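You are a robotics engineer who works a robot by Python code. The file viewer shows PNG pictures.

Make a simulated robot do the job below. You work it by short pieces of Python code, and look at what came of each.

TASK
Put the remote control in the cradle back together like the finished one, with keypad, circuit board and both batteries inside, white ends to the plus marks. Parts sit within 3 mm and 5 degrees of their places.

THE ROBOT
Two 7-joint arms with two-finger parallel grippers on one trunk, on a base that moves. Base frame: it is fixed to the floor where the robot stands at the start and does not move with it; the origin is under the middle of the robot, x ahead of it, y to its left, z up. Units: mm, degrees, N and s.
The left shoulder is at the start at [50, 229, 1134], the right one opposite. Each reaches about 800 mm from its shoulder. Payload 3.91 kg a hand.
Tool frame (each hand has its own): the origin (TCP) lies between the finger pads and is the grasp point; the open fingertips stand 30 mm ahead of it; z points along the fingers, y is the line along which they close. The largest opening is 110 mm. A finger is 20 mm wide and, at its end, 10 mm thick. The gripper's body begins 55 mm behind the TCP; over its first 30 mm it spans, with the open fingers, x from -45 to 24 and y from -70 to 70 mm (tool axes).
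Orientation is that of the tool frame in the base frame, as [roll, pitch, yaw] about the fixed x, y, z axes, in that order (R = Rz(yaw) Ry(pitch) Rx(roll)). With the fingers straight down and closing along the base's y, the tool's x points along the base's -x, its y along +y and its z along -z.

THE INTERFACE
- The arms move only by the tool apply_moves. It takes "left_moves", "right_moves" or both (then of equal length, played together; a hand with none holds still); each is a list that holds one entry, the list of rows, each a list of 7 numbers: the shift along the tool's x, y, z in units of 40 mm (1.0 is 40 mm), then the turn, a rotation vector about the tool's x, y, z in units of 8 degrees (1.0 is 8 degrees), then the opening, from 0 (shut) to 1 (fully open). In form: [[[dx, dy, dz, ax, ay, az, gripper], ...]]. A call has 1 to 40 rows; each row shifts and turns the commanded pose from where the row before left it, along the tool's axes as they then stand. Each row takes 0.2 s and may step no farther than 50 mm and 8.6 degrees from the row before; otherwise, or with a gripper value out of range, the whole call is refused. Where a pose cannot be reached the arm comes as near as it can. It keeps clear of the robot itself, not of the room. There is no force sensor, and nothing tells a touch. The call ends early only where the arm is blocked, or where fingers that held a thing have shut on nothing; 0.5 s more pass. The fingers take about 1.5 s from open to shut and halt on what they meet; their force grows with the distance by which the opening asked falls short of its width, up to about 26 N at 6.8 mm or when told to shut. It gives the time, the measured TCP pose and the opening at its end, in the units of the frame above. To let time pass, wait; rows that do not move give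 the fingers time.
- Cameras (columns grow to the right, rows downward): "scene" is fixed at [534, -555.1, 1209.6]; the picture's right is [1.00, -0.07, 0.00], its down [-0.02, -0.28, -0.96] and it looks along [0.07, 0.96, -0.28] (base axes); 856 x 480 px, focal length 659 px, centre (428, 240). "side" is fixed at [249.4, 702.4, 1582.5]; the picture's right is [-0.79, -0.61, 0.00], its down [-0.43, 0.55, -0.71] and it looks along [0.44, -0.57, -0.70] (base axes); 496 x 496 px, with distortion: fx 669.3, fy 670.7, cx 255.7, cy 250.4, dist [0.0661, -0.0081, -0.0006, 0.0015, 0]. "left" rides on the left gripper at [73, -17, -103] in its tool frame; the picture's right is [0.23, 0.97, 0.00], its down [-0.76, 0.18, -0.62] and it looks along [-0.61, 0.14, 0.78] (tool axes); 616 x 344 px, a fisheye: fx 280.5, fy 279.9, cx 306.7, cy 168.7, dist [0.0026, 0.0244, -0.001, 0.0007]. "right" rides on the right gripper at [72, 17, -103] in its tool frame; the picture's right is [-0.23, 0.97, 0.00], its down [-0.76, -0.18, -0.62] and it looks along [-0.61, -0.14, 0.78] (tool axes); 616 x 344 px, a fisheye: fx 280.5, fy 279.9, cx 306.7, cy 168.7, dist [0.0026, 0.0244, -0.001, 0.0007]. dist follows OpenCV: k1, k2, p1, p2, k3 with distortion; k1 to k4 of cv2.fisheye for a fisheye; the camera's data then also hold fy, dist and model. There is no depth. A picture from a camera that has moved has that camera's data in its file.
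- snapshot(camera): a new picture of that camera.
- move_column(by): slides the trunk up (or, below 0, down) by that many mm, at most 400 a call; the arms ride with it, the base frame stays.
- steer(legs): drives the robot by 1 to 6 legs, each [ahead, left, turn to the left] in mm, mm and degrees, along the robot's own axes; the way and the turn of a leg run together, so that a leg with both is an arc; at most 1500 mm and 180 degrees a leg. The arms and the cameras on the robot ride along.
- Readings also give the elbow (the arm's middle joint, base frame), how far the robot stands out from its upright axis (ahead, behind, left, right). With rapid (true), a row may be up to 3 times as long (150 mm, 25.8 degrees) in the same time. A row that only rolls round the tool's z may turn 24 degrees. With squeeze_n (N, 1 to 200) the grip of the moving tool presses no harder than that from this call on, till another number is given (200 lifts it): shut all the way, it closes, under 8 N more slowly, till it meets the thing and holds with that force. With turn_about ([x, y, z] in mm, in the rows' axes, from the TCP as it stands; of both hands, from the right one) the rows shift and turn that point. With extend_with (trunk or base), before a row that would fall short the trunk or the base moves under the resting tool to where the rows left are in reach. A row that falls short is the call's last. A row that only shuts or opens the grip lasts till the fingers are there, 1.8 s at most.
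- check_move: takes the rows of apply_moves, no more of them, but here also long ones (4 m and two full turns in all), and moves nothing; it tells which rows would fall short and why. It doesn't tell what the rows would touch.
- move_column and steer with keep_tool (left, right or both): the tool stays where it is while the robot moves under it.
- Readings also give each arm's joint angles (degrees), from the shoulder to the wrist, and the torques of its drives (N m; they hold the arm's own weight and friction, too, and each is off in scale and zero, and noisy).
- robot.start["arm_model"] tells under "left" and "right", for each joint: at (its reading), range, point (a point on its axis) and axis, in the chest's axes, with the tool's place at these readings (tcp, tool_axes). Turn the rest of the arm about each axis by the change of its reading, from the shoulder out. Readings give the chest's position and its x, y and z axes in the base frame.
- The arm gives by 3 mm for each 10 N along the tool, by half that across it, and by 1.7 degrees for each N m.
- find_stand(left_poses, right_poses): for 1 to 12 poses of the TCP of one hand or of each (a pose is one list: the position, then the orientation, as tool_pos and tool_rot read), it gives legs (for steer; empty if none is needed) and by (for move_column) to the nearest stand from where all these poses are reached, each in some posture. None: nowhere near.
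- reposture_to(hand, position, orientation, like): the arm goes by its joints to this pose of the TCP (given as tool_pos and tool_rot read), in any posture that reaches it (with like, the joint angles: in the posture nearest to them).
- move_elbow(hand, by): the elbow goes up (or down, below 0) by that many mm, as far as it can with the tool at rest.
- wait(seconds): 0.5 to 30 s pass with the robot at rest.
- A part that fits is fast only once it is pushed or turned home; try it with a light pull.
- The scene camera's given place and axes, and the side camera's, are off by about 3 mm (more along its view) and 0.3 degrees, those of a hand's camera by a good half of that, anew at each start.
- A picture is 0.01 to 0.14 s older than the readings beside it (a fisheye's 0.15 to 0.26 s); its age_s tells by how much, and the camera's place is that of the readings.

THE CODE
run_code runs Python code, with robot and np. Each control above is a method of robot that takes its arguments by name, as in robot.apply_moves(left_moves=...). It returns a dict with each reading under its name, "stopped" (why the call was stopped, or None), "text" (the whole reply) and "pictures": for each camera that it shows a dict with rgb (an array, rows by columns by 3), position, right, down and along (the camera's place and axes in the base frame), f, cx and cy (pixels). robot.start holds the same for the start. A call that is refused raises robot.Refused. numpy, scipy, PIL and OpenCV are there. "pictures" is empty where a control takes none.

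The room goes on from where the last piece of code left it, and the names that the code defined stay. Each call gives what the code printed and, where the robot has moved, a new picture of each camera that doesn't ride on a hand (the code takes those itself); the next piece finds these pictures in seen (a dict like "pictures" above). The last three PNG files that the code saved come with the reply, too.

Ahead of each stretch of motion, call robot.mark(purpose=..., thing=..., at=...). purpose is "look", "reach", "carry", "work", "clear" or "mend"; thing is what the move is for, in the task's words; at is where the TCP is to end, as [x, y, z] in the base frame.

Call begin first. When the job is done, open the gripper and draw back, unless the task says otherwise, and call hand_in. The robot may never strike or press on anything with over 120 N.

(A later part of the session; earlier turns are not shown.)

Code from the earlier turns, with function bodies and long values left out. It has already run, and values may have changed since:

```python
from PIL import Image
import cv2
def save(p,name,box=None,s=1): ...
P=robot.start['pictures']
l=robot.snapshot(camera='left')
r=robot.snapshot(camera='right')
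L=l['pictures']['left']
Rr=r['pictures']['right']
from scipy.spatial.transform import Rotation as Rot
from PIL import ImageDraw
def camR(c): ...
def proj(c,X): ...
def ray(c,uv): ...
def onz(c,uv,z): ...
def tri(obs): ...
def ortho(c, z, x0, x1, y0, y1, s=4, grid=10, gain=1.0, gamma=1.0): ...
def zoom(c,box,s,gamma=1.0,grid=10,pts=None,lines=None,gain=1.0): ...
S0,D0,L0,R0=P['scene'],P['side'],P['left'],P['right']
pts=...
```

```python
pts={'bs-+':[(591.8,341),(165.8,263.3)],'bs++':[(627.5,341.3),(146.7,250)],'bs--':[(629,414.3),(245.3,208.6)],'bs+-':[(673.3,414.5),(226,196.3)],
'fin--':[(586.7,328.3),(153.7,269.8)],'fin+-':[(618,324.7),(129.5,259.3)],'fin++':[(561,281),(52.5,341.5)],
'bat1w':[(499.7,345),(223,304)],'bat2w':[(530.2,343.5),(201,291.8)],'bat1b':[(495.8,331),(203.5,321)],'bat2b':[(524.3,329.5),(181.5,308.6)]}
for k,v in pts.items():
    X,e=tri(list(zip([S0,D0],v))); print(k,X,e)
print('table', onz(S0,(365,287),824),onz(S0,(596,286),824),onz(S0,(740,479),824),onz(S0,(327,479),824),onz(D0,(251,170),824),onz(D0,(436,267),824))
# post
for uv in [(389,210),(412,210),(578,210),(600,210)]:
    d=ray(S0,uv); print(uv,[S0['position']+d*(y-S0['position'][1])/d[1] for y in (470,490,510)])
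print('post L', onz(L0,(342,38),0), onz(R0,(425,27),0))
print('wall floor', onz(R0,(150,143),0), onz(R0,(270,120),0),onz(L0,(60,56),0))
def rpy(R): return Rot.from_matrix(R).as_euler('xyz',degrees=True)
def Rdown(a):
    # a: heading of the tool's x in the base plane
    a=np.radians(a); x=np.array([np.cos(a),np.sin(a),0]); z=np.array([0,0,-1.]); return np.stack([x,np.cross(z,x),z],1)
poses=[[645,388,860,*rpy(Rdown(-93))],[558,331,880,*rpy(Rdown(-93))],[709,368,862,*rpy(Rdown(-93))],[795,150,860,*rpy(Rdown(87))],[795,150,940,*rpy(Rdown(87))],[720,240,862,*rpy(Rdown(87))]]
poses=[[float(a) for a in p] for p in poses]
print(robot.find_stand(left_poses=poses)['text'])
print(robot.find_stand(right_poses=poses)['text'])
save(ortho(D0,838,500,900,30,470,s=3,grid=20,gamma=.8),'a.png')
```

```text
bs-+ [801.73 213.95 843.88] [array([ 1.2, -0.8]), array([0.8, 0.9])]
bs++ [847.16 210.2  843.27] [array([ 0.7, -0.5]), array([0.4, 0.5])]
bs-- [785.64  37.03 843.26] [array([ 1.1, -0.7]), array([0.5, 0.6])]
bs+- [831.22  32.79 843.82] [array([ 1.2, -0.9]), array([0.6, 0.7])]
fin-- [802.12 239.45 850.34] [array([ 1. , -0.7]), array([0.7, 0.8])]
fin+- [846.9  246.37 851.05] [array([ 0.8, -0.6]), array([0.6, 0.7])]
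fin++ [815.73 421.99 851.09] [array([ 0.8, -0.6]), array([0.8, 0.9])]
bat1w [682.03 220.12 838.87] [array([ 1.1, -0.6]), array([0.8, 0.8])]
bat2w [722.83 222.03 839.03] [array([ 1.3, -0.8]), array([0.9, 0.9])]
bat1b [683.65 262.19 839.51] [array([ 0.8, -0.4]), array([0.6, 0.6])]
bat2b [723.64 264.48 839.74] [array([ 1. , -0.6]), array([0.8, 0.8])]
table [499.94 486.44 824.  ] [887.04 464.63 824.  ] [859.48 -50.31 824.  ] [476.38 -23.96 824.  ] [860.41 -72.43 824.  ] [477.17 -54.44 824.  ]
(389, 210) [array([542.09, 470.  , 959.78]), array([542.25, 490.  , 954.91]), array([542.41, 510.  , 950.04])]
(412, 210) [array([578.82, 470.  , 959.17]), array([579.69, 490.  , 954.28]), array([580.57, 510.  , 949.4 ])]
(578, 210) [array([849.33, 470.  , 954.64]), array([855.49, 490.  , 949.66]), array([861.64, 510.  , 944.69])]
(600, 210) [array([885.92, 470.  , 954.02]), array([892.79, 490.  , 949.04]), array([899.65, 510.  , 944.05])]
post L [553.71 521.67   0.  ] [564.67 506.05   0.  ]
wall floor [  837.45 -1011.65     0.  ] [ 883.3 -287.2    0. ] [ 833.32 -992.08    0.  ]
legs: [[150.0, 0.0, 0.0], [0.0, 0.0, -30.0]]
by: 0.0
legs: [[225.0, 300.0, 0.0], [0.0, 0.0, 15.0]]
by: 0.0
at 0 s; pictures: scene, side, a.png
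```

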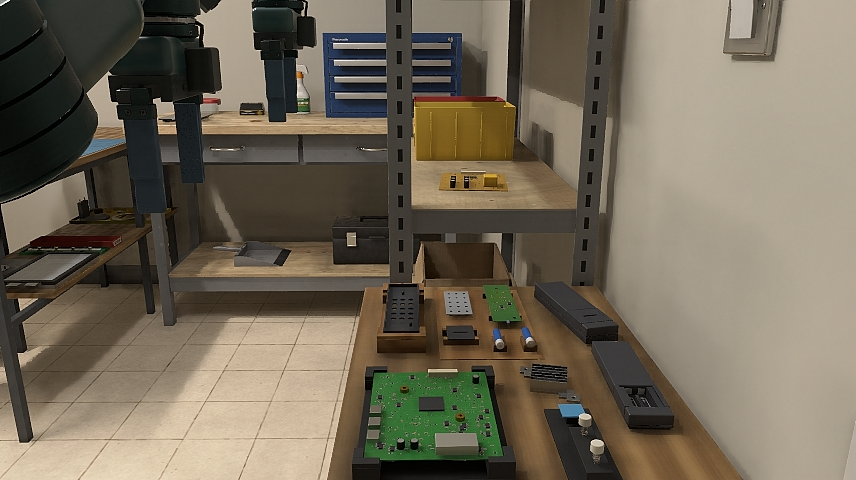

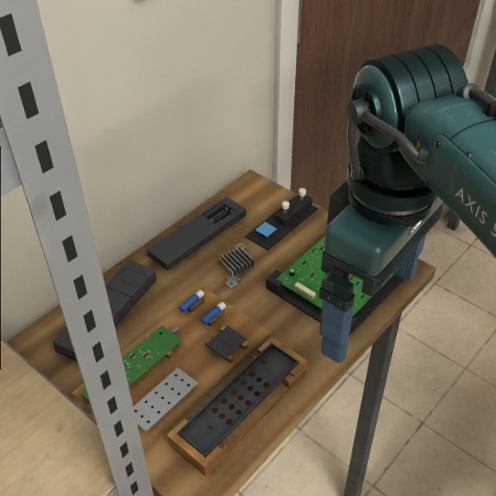

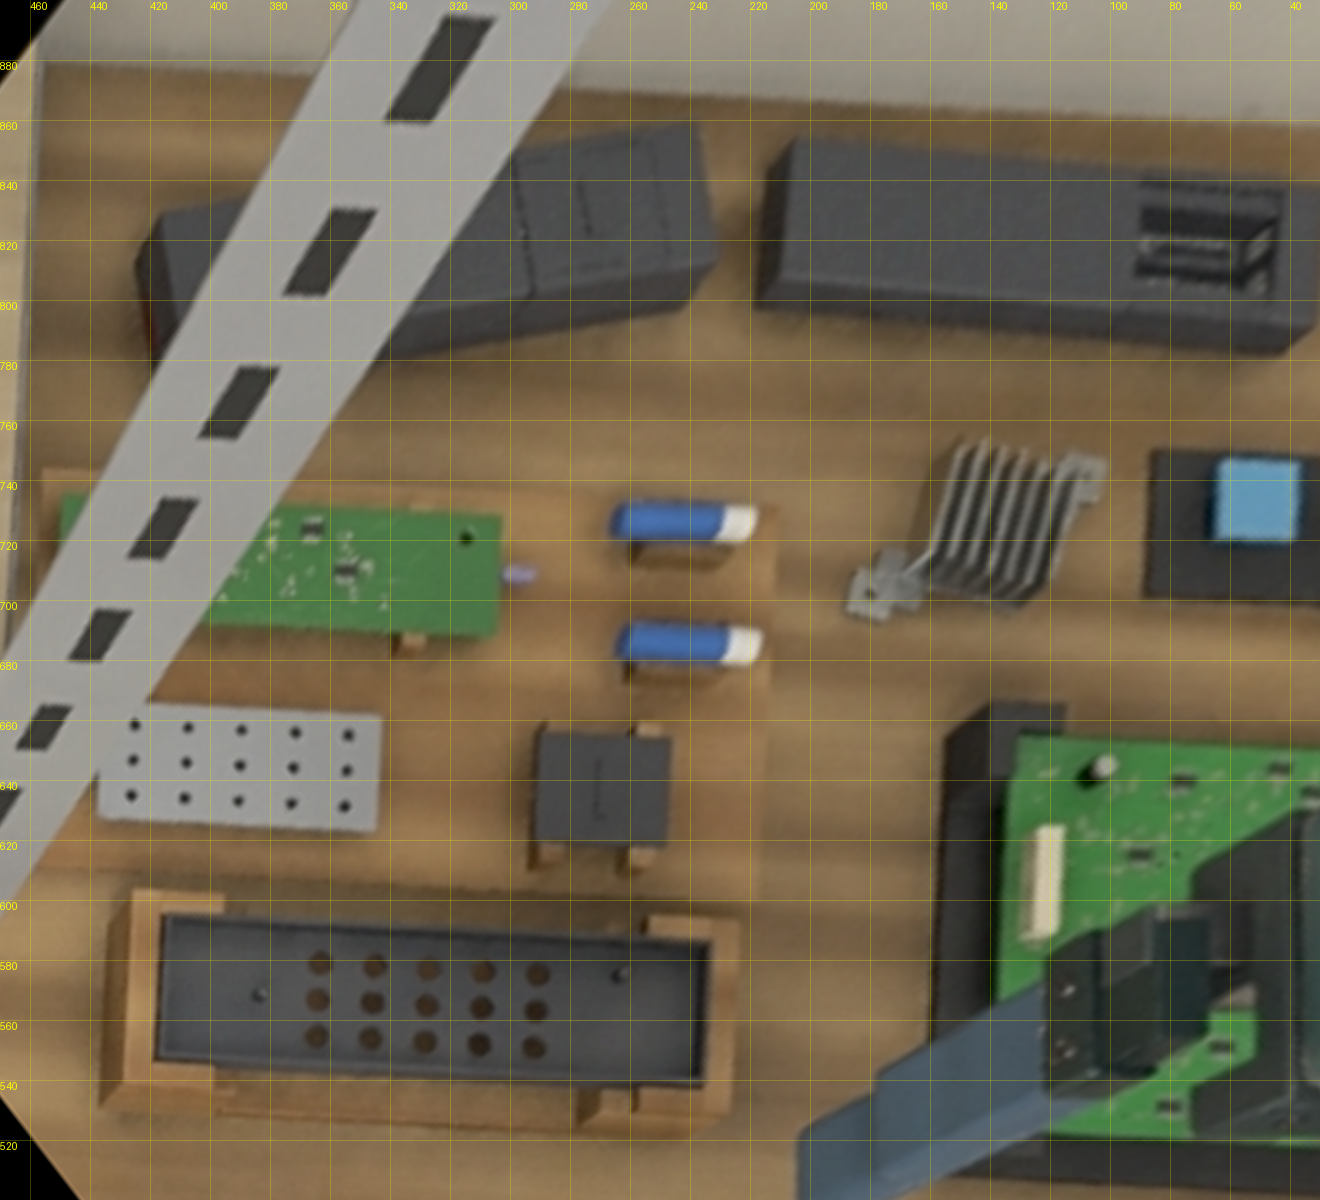

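```python
ST={k:v for k,v in robot.start.items() if k!='pictures'}
def upd(r,verbose=True):
    global ST
    ST={k:v for k,v in r.items() if k!='pictures'}
    if verbose: print('t',r['time'],'stop',r['stopped'],'pos',r['left_tool_pos'],'rot',r['left_tool_rot'],'w',r['left_grip_width'],'\n q',r['left_joint angles'],'tau',r['left_joint torques'],'elbow',r['left_elbow'],'chest',r['chest position'])
def cur(): return np.array(ST['left_tool_pos'],float), Rot.from_euler('xyz',ST['left_tool_rot'],degrees=True).as_matrix()
SH={}
def snap(name):
    c=dict(robot.snapshot(camera='left')['pictures']['left']); c['tp'],c['tR']=cur(); c['w']=ST['left_grip_width']; c['st']=dict(ST); SH[name]=c; return c
L0=dict(L0);L0['tp'],L0['tR']=cur();L0['w']=110;L0['st']=dict(ST);SH['0']=L0
robot.mark(purpose='reach',thing='keypad',at=[653,109,1146])
r=robot.steer(legs=[[135,44,-28]]); upd(r); print(r['text'])
c=snap('1'); save(c,'a.png',s=2.4)
```

```text
t 1.9 stop None pos [654.0, 105.1, 1148.0] rot [-179.9, 0.1, 151.5] w 109.9 
 q [-21.1, 129.1, 35.5, 99.9, 127.0, -91.3, 29.6] tau [9.2, 7.04, 5.58, -3.22, -0.1, 0.09, -0.01] elbow [482.9, 350.3, 1319.0] chest [140.5, 9.7, 1133.8]
time: 1.9
left_tool_pos: [654.0, 105.1, 1148.0]
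left_tool_rot: [-179.9, 0.1, 151.5]
left_grip_width: 109.9
left_joint angles: [-21.1, 129.1, 35.5, 99.9, 127.0, -91.3, 29.6]
left_joint torques: [9.2, 7.04, 5.58, -3.22, -0.1, 0.09, -0.01]
left_elbow: [482.9, 350.3, 1319.0]
right_tool_pos: [460.8, -136.9, 1112.4]
right_tool_rot: [179.9, 0.0, 151.7]
right_grip_width: 110.0
right_joint angles: [99.0, 8.5, -68.3, 98.9, -76.8, 111.0, -85.5]
right_joint torques: [12.11, 0.67, 5.32, -0.88, 0.03, 0.1, 0.01]
right_elbow: [329.5, -386.0, 1189.2]
trunk travel left (down, up): [-354.0, 149.0]
robot x, y, heading: [140.9, 9.9, -28.4]
stands out: [453.0, 295.0, 536.0, 313.0]
chest position: [140.5, 9.7, 1133.8]
chest axes: [[0.8802, -0.4746, 0.0006], [0.4746, 0.8802, 0.0], [-0.0005, 0.0003, 1.0]]
at 2 s; pictures: scene, side, a.png
```

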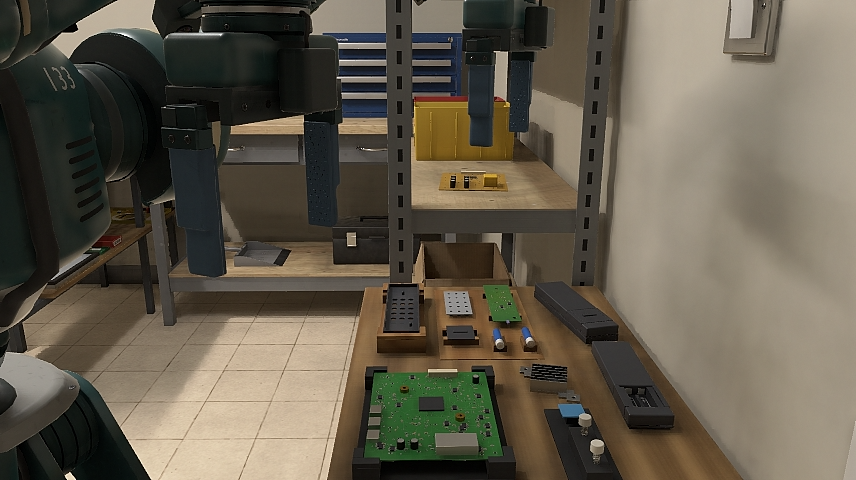

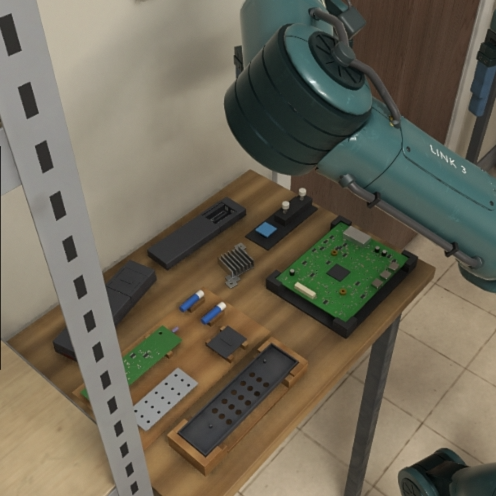

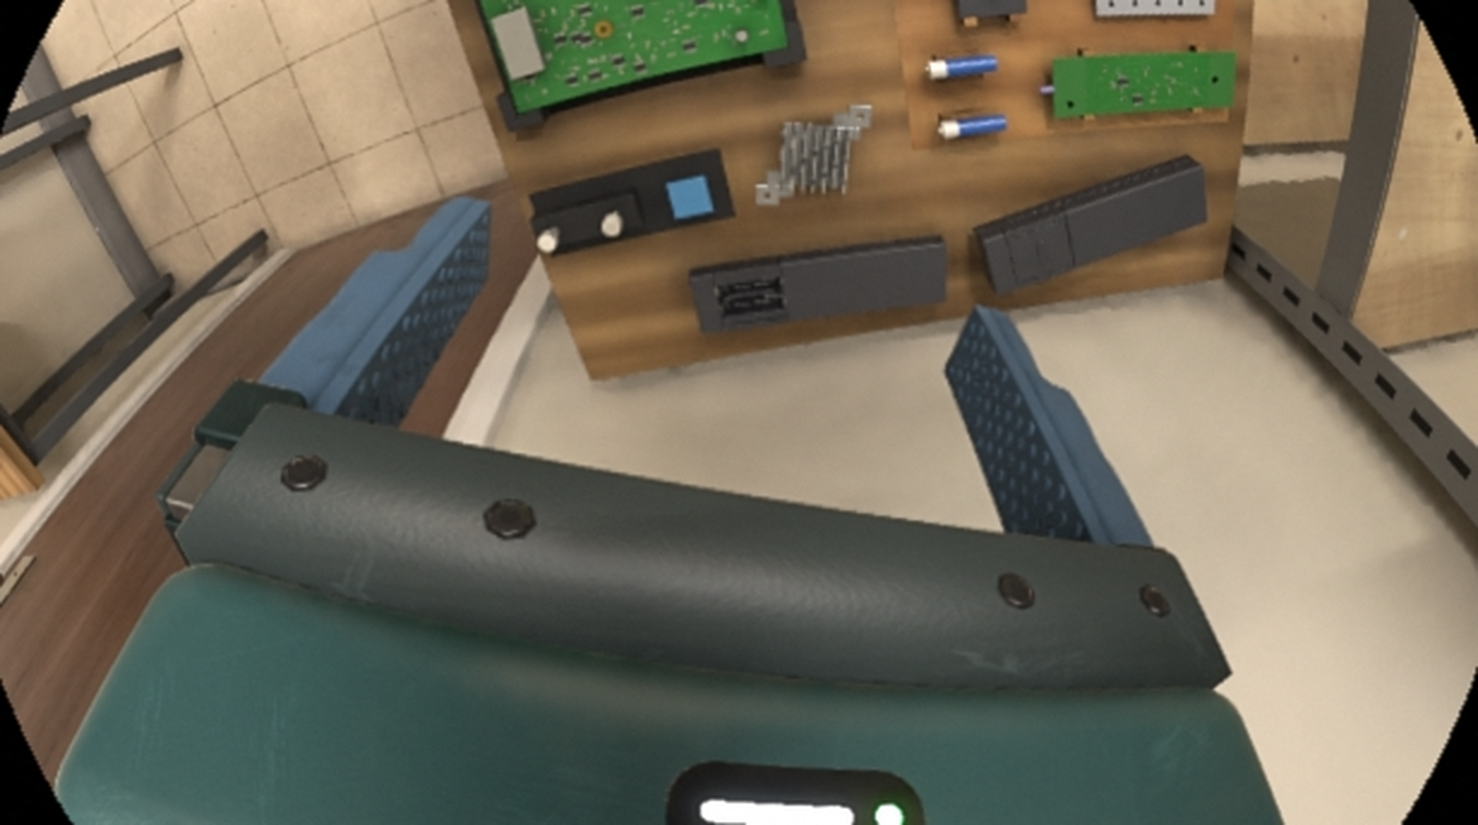

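```python
p_,R_=cur(); CMD={'p':p_.copy(),'R':R_.copy(),'w':110.}
def mkrows(wps,start=None):
    # wps: list of (pos,R,opening_mm,step_mm)
    s=start or CMD; p=s['p'].copy();R=s['R'].copy();w=s['w'];rows=[]
    for wp in wps:
        p1=p.copy() if wp[0] is None else np.array(wp[0],float); R1=R if wp[1] is None else wp[1]; w1=w if wp[2] is None else wp[2]; st=wp[3]
        rv=Rot.from_matrix(R.T@R1).as_rotvec()
        n=int(max(1,np.ceil(np.linalg.norm(p1-p)/st-1e-6),np.ceil(np.degrees(np.linalg.norm(rv))/8.4)))
        p0,R0_,w0=p.copy(),R.copy(),w
        for i in range(1,n+1):
            pn=p0+(p1-p0)*i/n; Rn=R0_@Rot.from_rotvec(rv*i/n).as_matrix(); wn=w0+(w1-w0)*i/n
            d=R.T@(pn-p)/40; a=np.degrees(rv/n)/8
            rows.append([float(x) for x in (*d,*a,min(1,max(0,wn/110)))]); p,R,w=pn,Rn,wn
    return rows,{'p':p,'R':R,'w':w}
LOG=[]
def go(wps,**kw):
    global CMD
    rows,e=mkrows(wps)
    assert len(rows)<=40,len(rows)
    r=robot.apply_moves(left_moves=[rows],**kw); CMD=e; upd(r)
    p,R=cur(); print(' rows',len(rows),'cmd',CMD['p'],'meas-cmd',p-CMD['p'],np.degrees(Rot.from_matrix(R@CMD['R'].T).as_rotvec()))
    if r['stopped']: print(r['text'])
    LOG.append((dict(CMD),dict(ST)))
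    return r
def chk(wps,start=None):
    rows,e=mkrows(wps,start); print(len(rows),robot.check_move(left_moves=[rows])['text'])
def curve(pts,h0,h1,w0,w1,step=38,lastslow=True):
    # bezier from the commanded point through control points; heading h0->h1
    C=np.array([CMD['p']]+[np.array(q,float) for q in pts]); from math import comb
    n=len(C)-1; t=np.linspace(0,1,400)
    B=sum(comb(n,i)*((1-t)**(n-i)*t**i)[:,None]*C[i] for i in range(n+1))
    s=np.r_[0,np.cumsum(np.linalg.norm(np.diff(B,axis=0),axis=1))]
    N=int(max(np.ceil(s[-1]/step),np.ceil(abs(h1-h0)/8.2),1)); out=[]
    for i in range(1,N+1):
        q=np.array([np.interp(s[-1]*i/N,s,B[:,k]) for k in range(3)])
        out.append((q,Rdown(h0+(h1-h0)*i/N),w0+(w1-w0)*i/N,49))
    return out
def head(R): return np.degrees(np.arctan2(R[1,0],R[0,0]))%360
_snap=snap
def snap(name):
    c=_snap(name); c['cmd']=dict(CMD); return c
print(head(CMD['R']))
W=curve([[640,200,1040],[632,300,945]],head(CMD['R']),267,110,60)
chk(W+[([645,388,900],None,None,40),([645,388,860],None,None,40),([558,331,890],None,None,40),([709,376,865],None,None,40)])
chk([([816,123,862],Rdown(85),None,45)])
save(zoom(SH['1'],(275,55,515,150),6,0.7),'a.png')
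save(zoom(SH['1'],(282,100,342,145),20,0.7),'b.png')
S1,D1=seen['scene'],seen['side']
save(zoom(S1,(150,20,360,290),4,0.6),'c.png')
```

```text
151.5
26 every row is in reach
8 every row is in reach
at 2 s; pictures: scene, side, a.png, b.png, c.png
```

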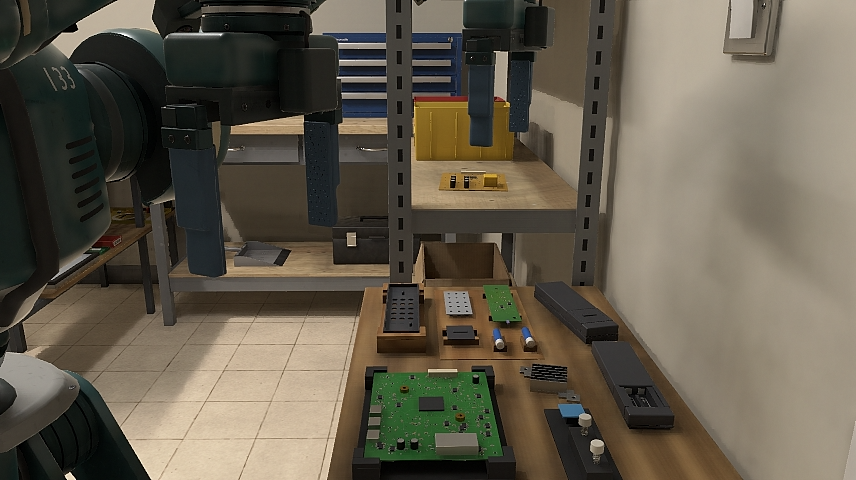

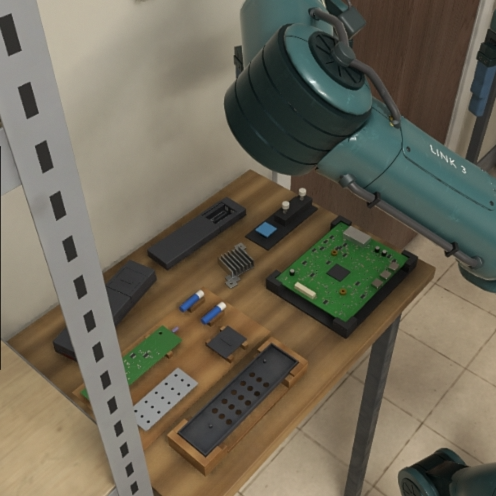

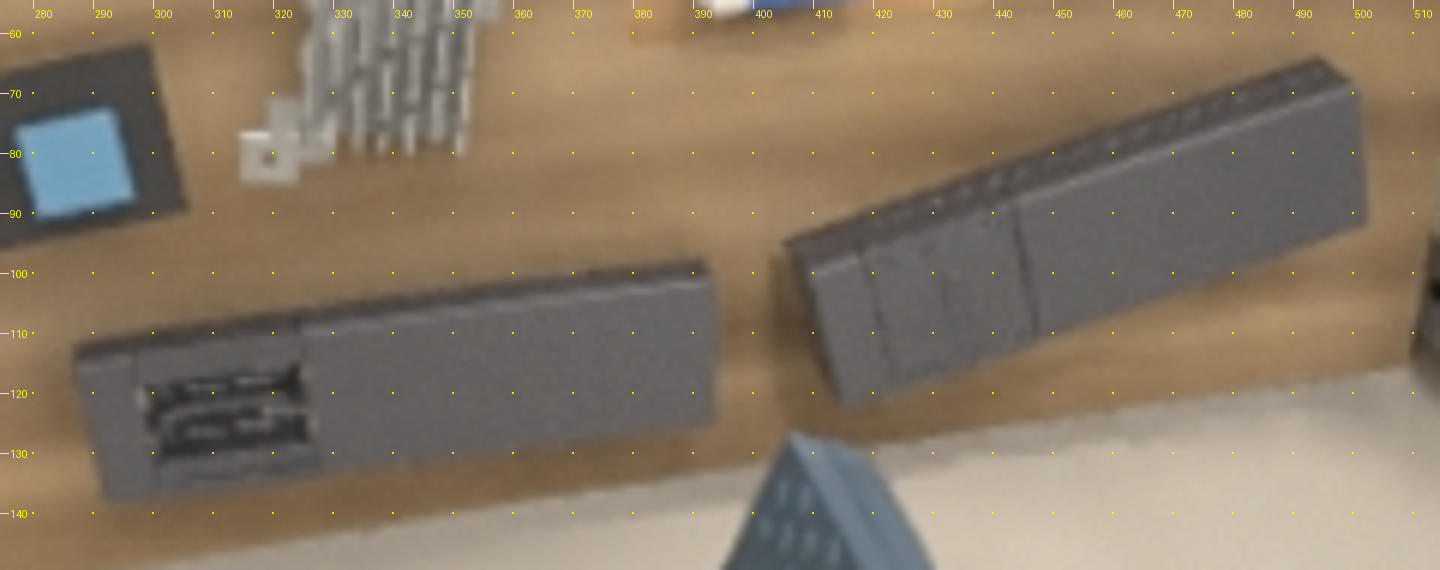

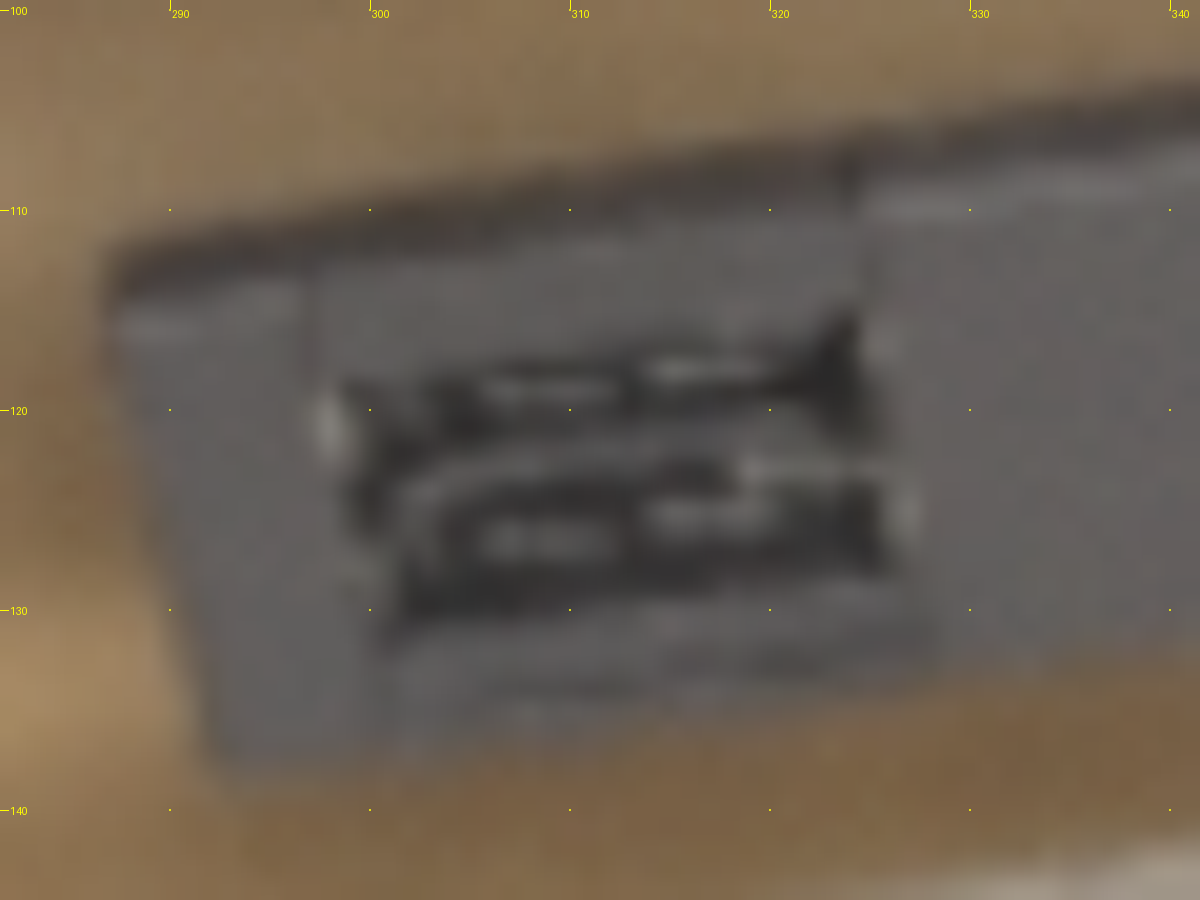

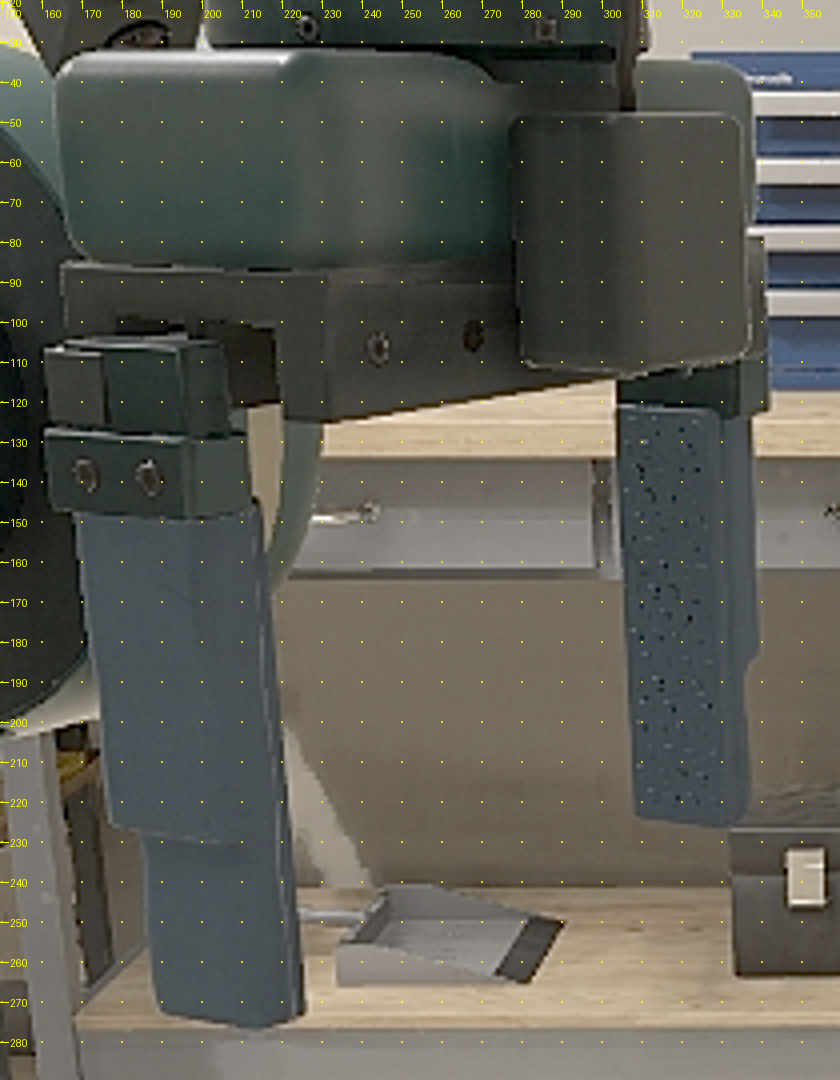

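```python
robot.mark(purpose='reach',thing='keypad',at=[645,388,860])
W=curve([[642,230,1030],[640,315,945]],head(CMD['R']),267,110,60)
r=go(W); c=snap('2'); save(c,'a.png',s=2.4)
```

```text
t 5.3 stop None pos [639.9, 316.8, 944.2] rot [179.9, 0.1, -92.7] w 59.9 
 q [23.5, 115.1, -42.6, 113.4, 105.6, -66.5, 121.8] tau [3.5, 13.23, 6.33, -0.94, -0.11, 0.01, -0.01] elbow [400.3, 456.5, 1250.6] chest [140.4, 9.5, 1133.4]
 rows 15 cmd [640. 315. 945.] meas-cmd [-0.1  1.8 -0.8] [0.1  0.09 0.3 ]
at 5 s; pictures: scene, side, a.png
```

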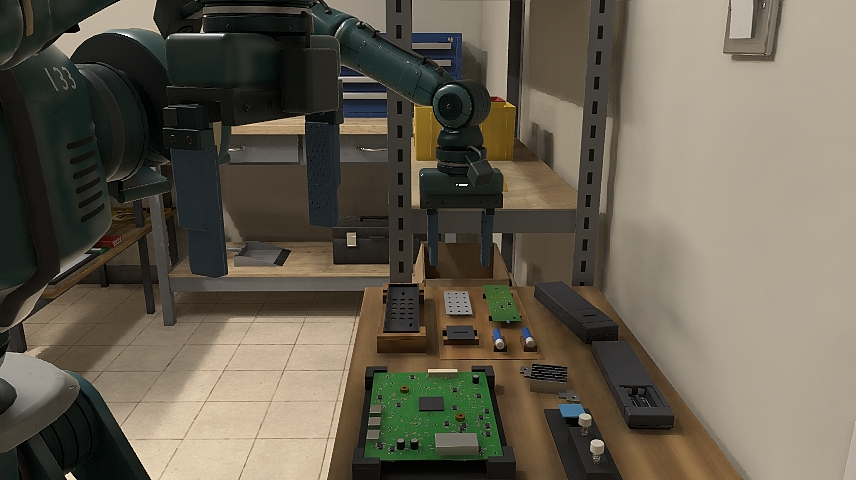

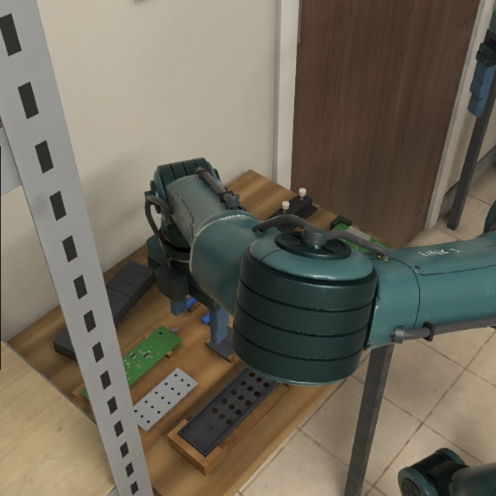

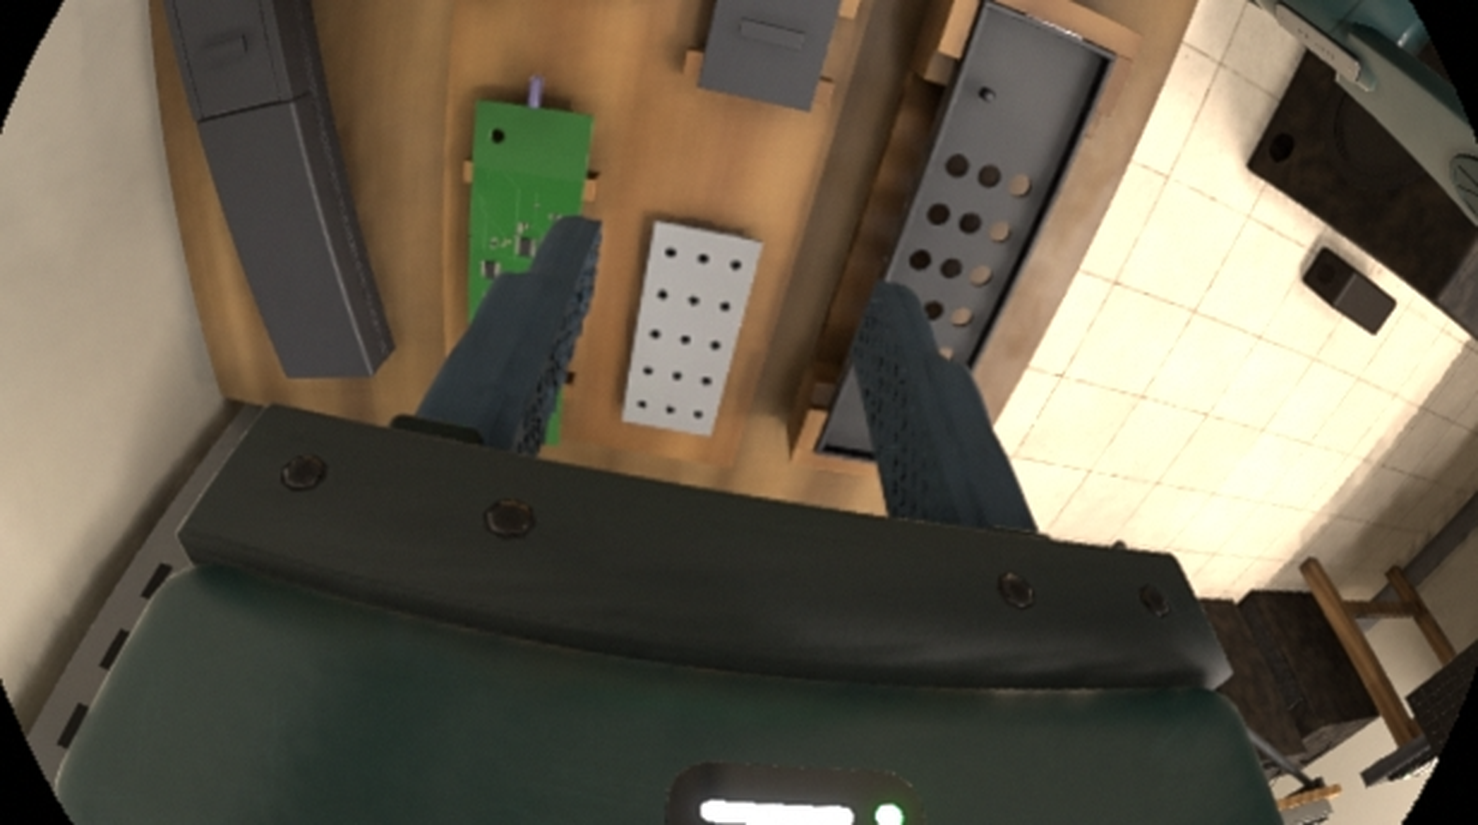

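```python
S2,D2=seen['scene'],seen['side']
# post edges as headings from each camera
def hd(c,uv): d=ray(c,uv); return c['position'][:2], d[:2]/np.linalg.norm(d[:2])
def isect(a,b):
    t=np.linalg.solve(np.stack([a[1],-b[1]],1),b[0]-a[0]); return a[0]+a[1]*t[0]
print('post corner -x -y',isect(hd(S0,(389,210)),hd(D0,(102.5,272))), isect(hd(S0,(389,210)),hd(D0,(132.5,405))))
print('post corner +x -y?',isect(hd(S0,(412,210)),hd(D0,(59,305))),isect(hd(S0,(389,210)),hd(D0,(59,305))))
def blob(c,uv,rad=3,dark=True,ch=None):
    g=c['rgb'].astype(float); g=g.mean(2) if ch is None else ch(g)
    u,v=uv
    for it in range(5):
        U,V=np.meshgrid(np.linspace(-rad,rad,25),np.linspace(-rad,rad,25)); m=np.hypot(U,V)<=rad
        a=cv2.remap(g.astype(np.float32),(U+u).astype(np.float32),(V+v).astype(np.float32),cv2.INTER_LINEAR)
        bg=np.median(a[m&(np.hypot(U,V)>rad*.8)]); w=(bg-a) if dark else (a-bg); w=np.clip(w-0.3*w[m].max(),0,None)*m
        u+= (w*U).sum()/w.sum(); v+=(w*V).sum()/w.sum()
    return np.array([u,v])
c=SH['2']
for uv in [(670,252),(736,265),(642,404),(698,414)]:
    b=blob(c,np.array(uv)/2.4-.3,4); print(b,onz(c,b,832.5))
for uv in [(957,165),(989,175),(920,260),(951,268)]:
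    b=blob(c,np.array(uv)/2.4-.3,7); print(b,onz(c,b,846.8))
save(zoom(c,(340,0,480,200),7,0.8),'a.png')
save(zoom(c,(180,0,370,200),7,0.8),'b.png')
save(zoom(S2,(300,0,540,290),4,0.6),'c.png')
```

```text
post corner -x -y [542.37 504.85] [542.37 505.2 ]
post corner +x -y? [581.18 523.92] [542.68 544.63]
[279.07 104.88] [656.02 349.42 832.5 ]
[306.24 110.11] [632.63 350.33 832.5 ]
[267.17 168.12] [658.97 419.37 832.5 ]
[290.47 172.36] [635.59 420.54 832.5 ]
[398.37  68.88] [572.36 293.99 846.8 ]
[411.72  73.25] [560.67 294.57 846.8 ]
[383.09 107.94] [573.77 328.8  846.8 ]
[395.78 111.45] [562.16 329.42 846.8 ]
at 5 s; pictures: a.png, b.png, c.png
```

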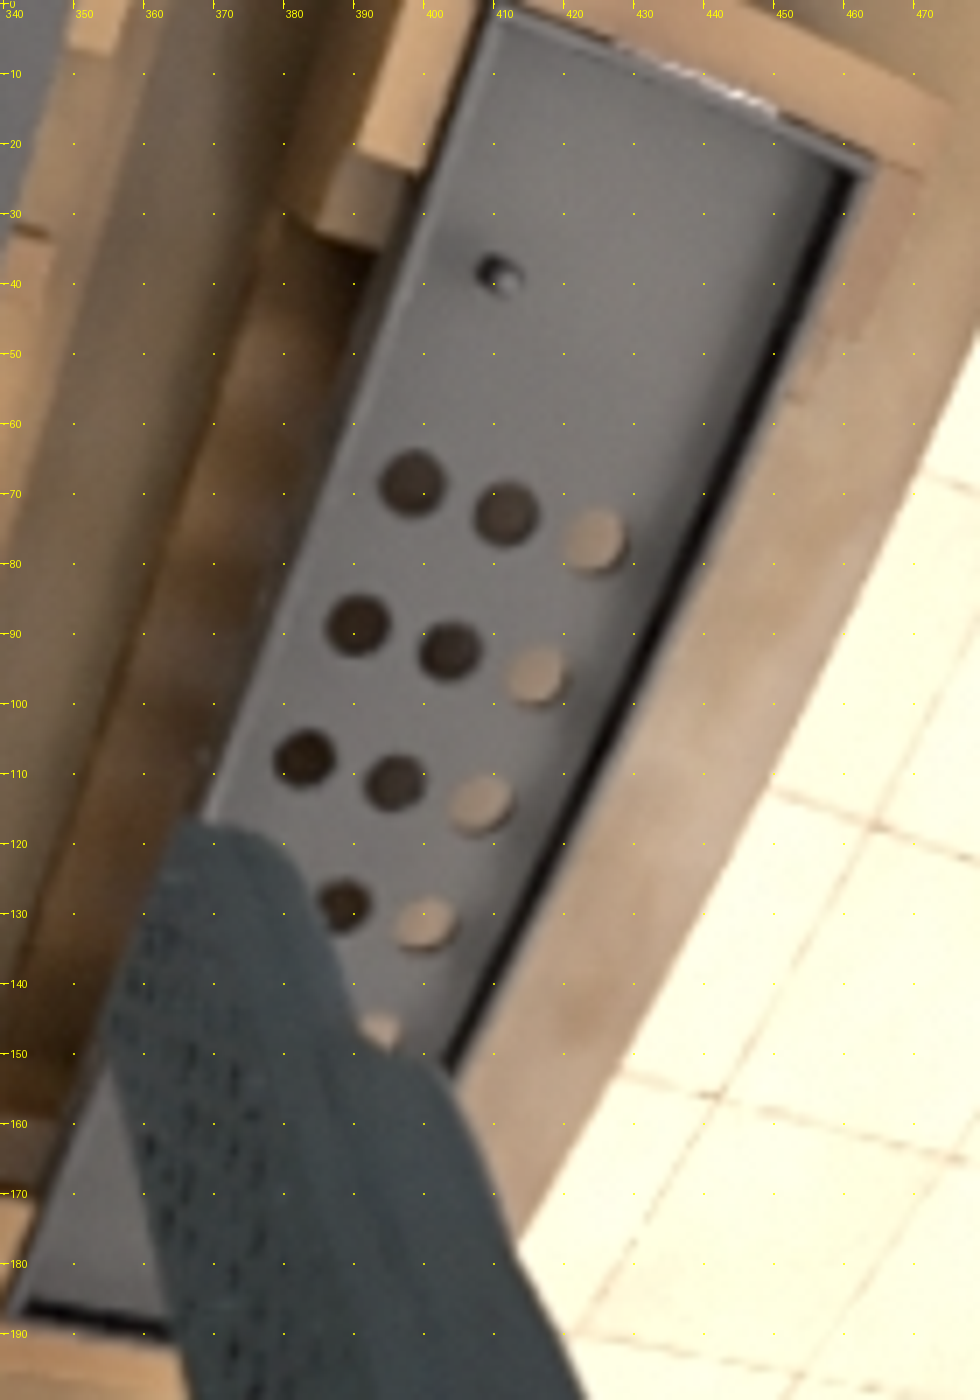

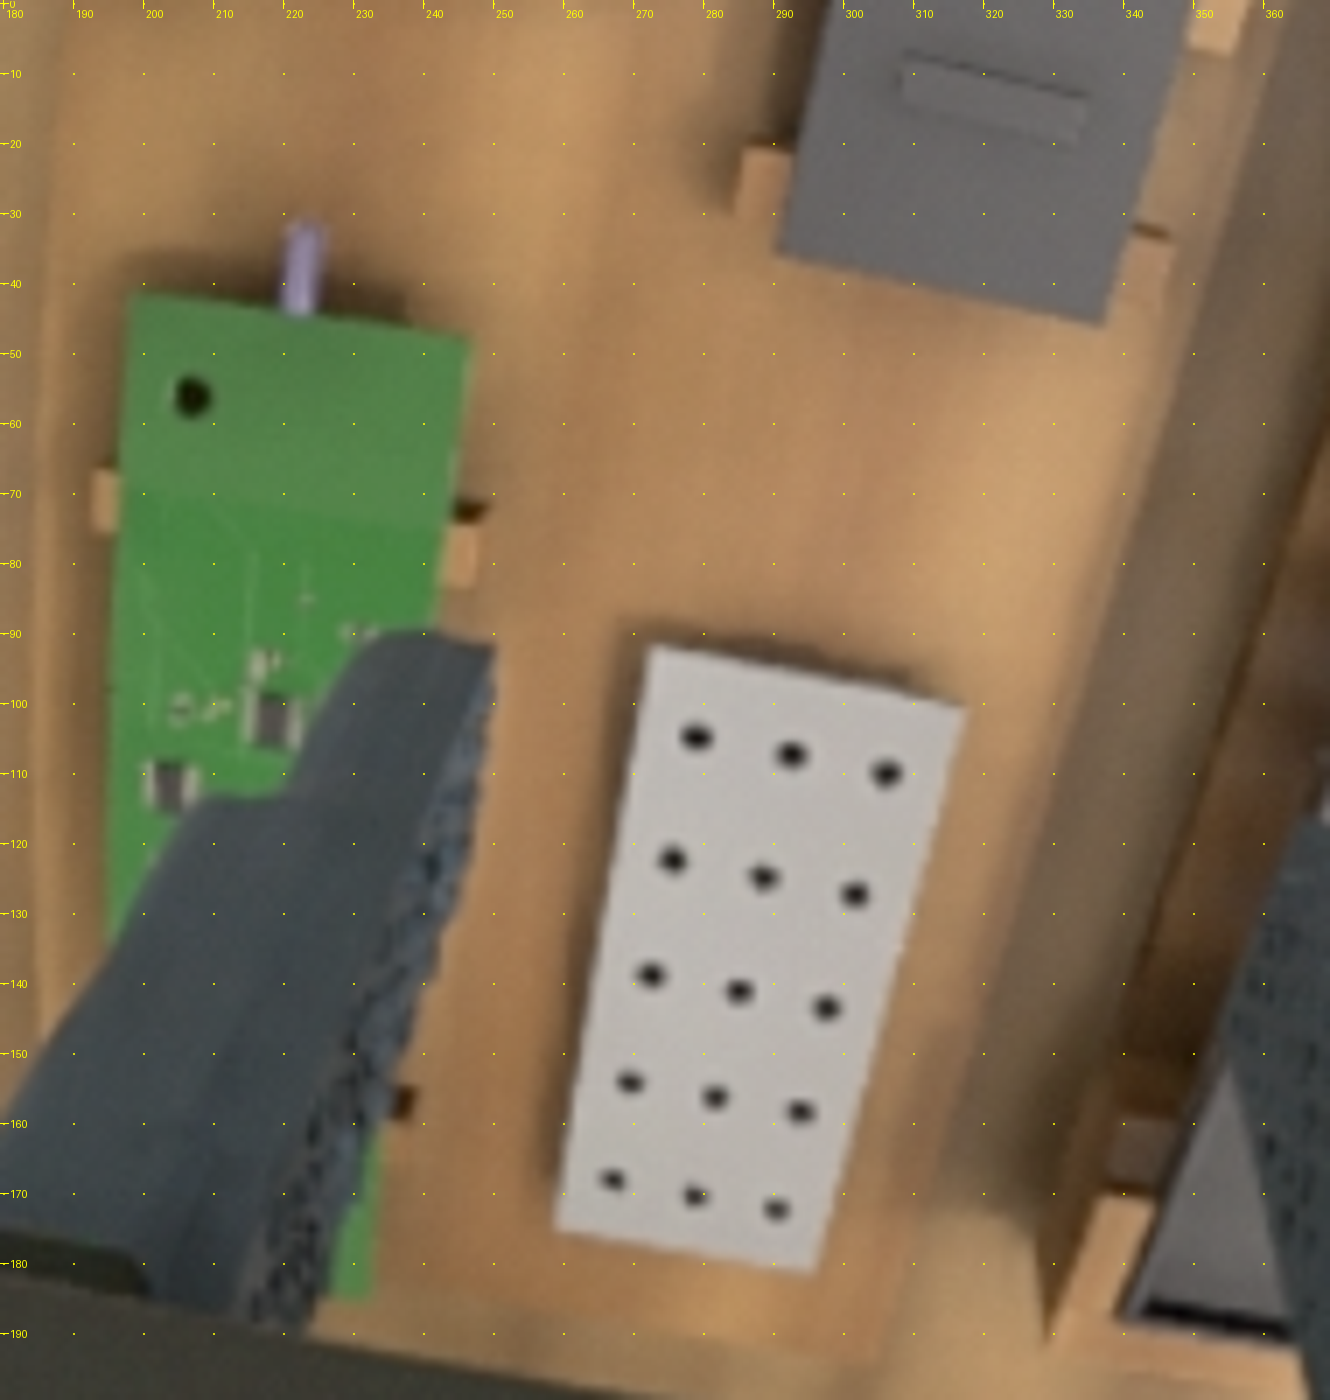

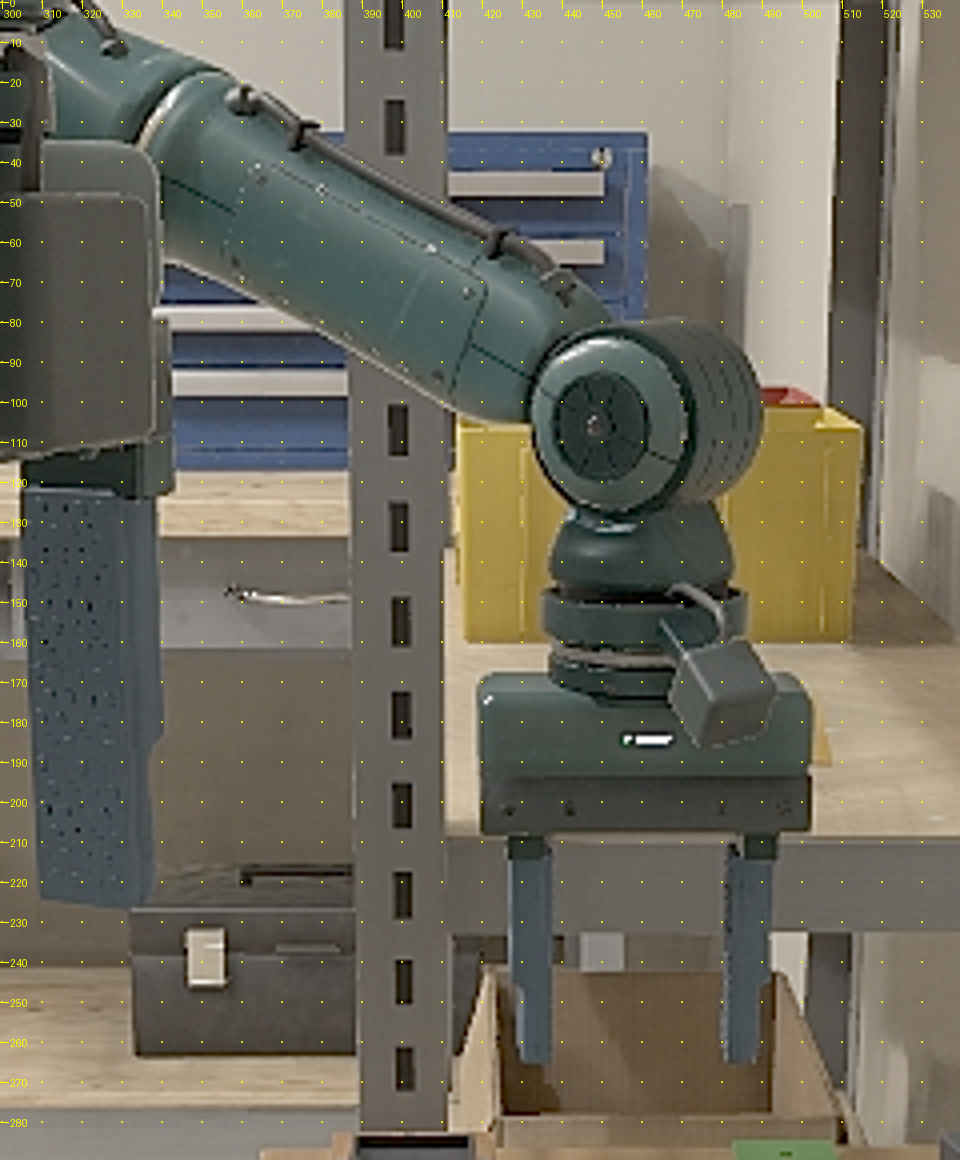

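```python
r=go([([645,384.5,890],Rdown(267),54,30)]); c=snap('3'); save(c,'a.png',s=2.4)
```

```text
t 6.5 stop None pos [645.6, 383.8, 891.8] rot [179.8, 0.0, -92.8] w 53.2 
 q [24.4, 113.7, -56.1, 104.1, 106.8, -57.6, 108.7] tau [3.11, 13.31, 6.01, -1.31, -0.1, -0.05, 0.01] elbow [397.5, 460.3, 1239.7] chest [140.4, 9.4, 1133.4]
 rows 3 cmd [645.  384.5 890. ] meas-cmd [ 0.6 -0.7  1.8] [0.01 0.2  0.2 ]
at 7 s; pictures: scene, side, a.png
```

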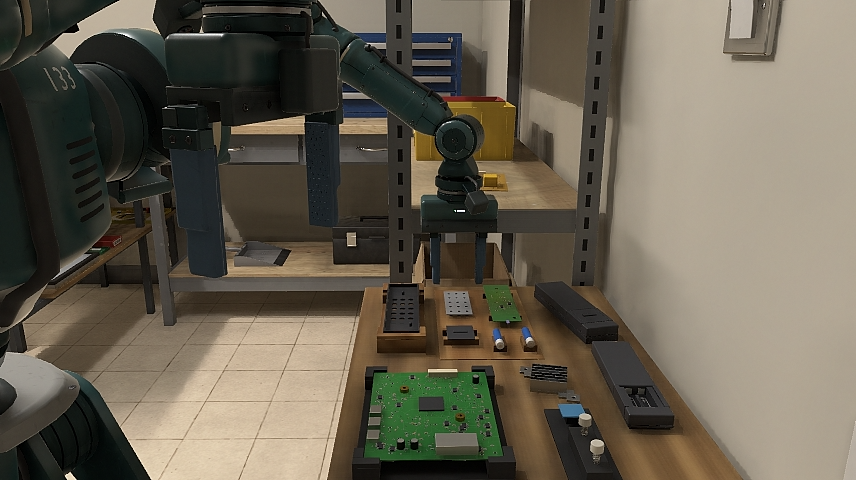

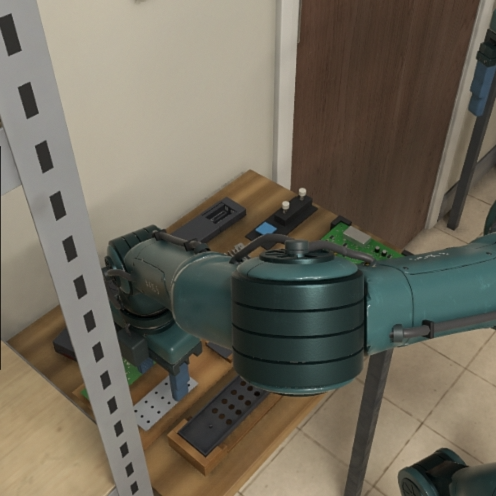

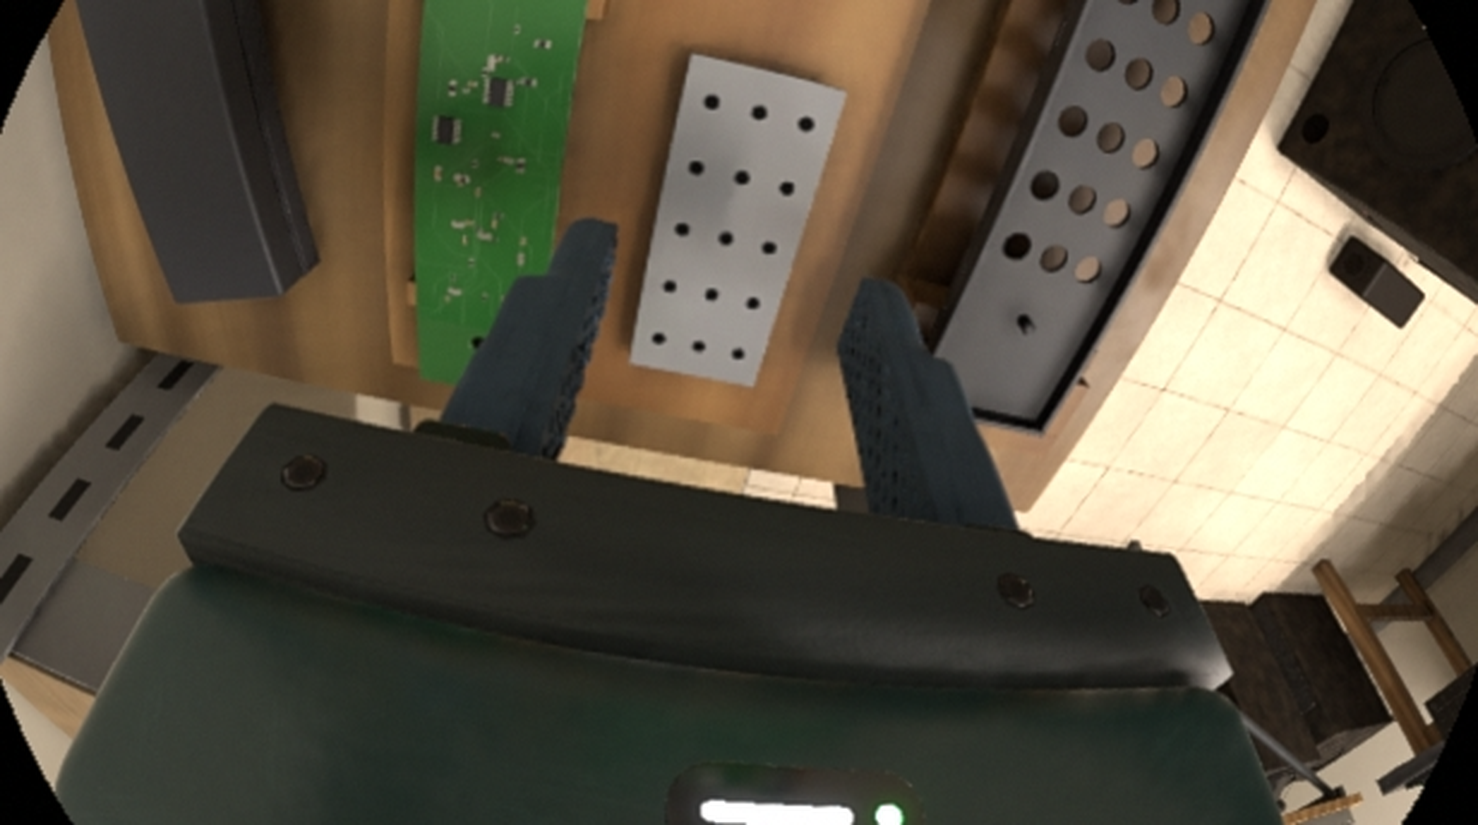

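```python
S3,D3=seen['scene'],seen['side']
for k,c in SH.items():
    print(k,c['tR'].T@(c['position']-c['tp']), Rot.from_matrix(camR(c)@c['tR']).as_rotvec(degrees=True))
tc0=np.mean([c['tR'].T@(c['position']-c['tp']) for c in SH.values()],0)
Rc0=Rot.from_matrix([camR(c)@c['tR'] for c in SH.values()]).mean().as_matrix()
AM=robot.start['arm_model']['left']
def fk(st):
    q=np.array(st['left_joint angles'])-AM['at']; p=np.array(AM['tcp'],float); R=np.array(AM['tool_axes'],float).T
    for i in range(6,-1,-1):
        a=np.array(AM['axis'][i]);a=a/np.linalg.norm(a);M=Rot.from_rotvec(a*np.radians(q[i])).as_matrix(); o=np.array(AM['point'][i]); p=o+M@(p-o);R=M@R
    C=np.array(st['chest axes']).T; return C@p+st['chest position'],C@R
for k,c in SH.items(): print(k,fk(c['st'])[0],c['tp'],rpy(fk(c['st'])[1]))
def finger(c,p=None,R=None,w=None):
    p=c['tp'] if p is None else p;R=c['tR'] if R is None else R;w=c['w'] if w is None else w
    out=[]
    for s in (-1,1):
        out.append([p+R@np.array(v) for v in [(10,s*w/2,0),(10,s*w/2,30),(-10,s*w/2,30),(-10,s*w/2,0)]])
        out.append([p+R@np.array(v) for v in [(10,s*w/2,30),(10,s*(w/2+10),30),(10,s*(w/2+10),0)]])
    return out
c=SH['3']; save(zoom(c,(200,70,410,190),7,0.6,lines=finger(c)),'a.png')
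c=SH['1']; save(zoom(c,(140,70,460,200),5,0.7,lines=finger(c)),'b.png')
save(zoom(S3,(415,220,505,320),10,0.6,lines=finger(SH['3'])),'c.png')
```

```text
0 [  71.59  -17.11 -103.6 ] [ 32.58  25.65 -73.7 ]
1 [  72.14  -17.03 -103.9 ] [ 32.6   25.67 -73.61]
2 [  71.98  -15.24 -102.05] [ 32.6   25.94 -73.69]
3 [  73.85  -16.77 -103.76] [ 32.42  25.87 -73.7 ]
0 [ 408.04  327.41 1148.18] [ 407.3  328.1 1146.6] [-179.95    0.08  179.97]
1 [ 654.7   104.87 1148.33] [ 654.   105.1 1148. ] [-179.95    0.11  151.64]
2 [638.82 315.95 943.34] [639.9 316.8 944.2] [-179.99    0.28  -92.68]
3 [645.34 383.29 891.46] [645.6 383.8 891.8] [179.9   -0.04 -92.76]
at 7 s; pictures: a.png, b.png, c.png
```

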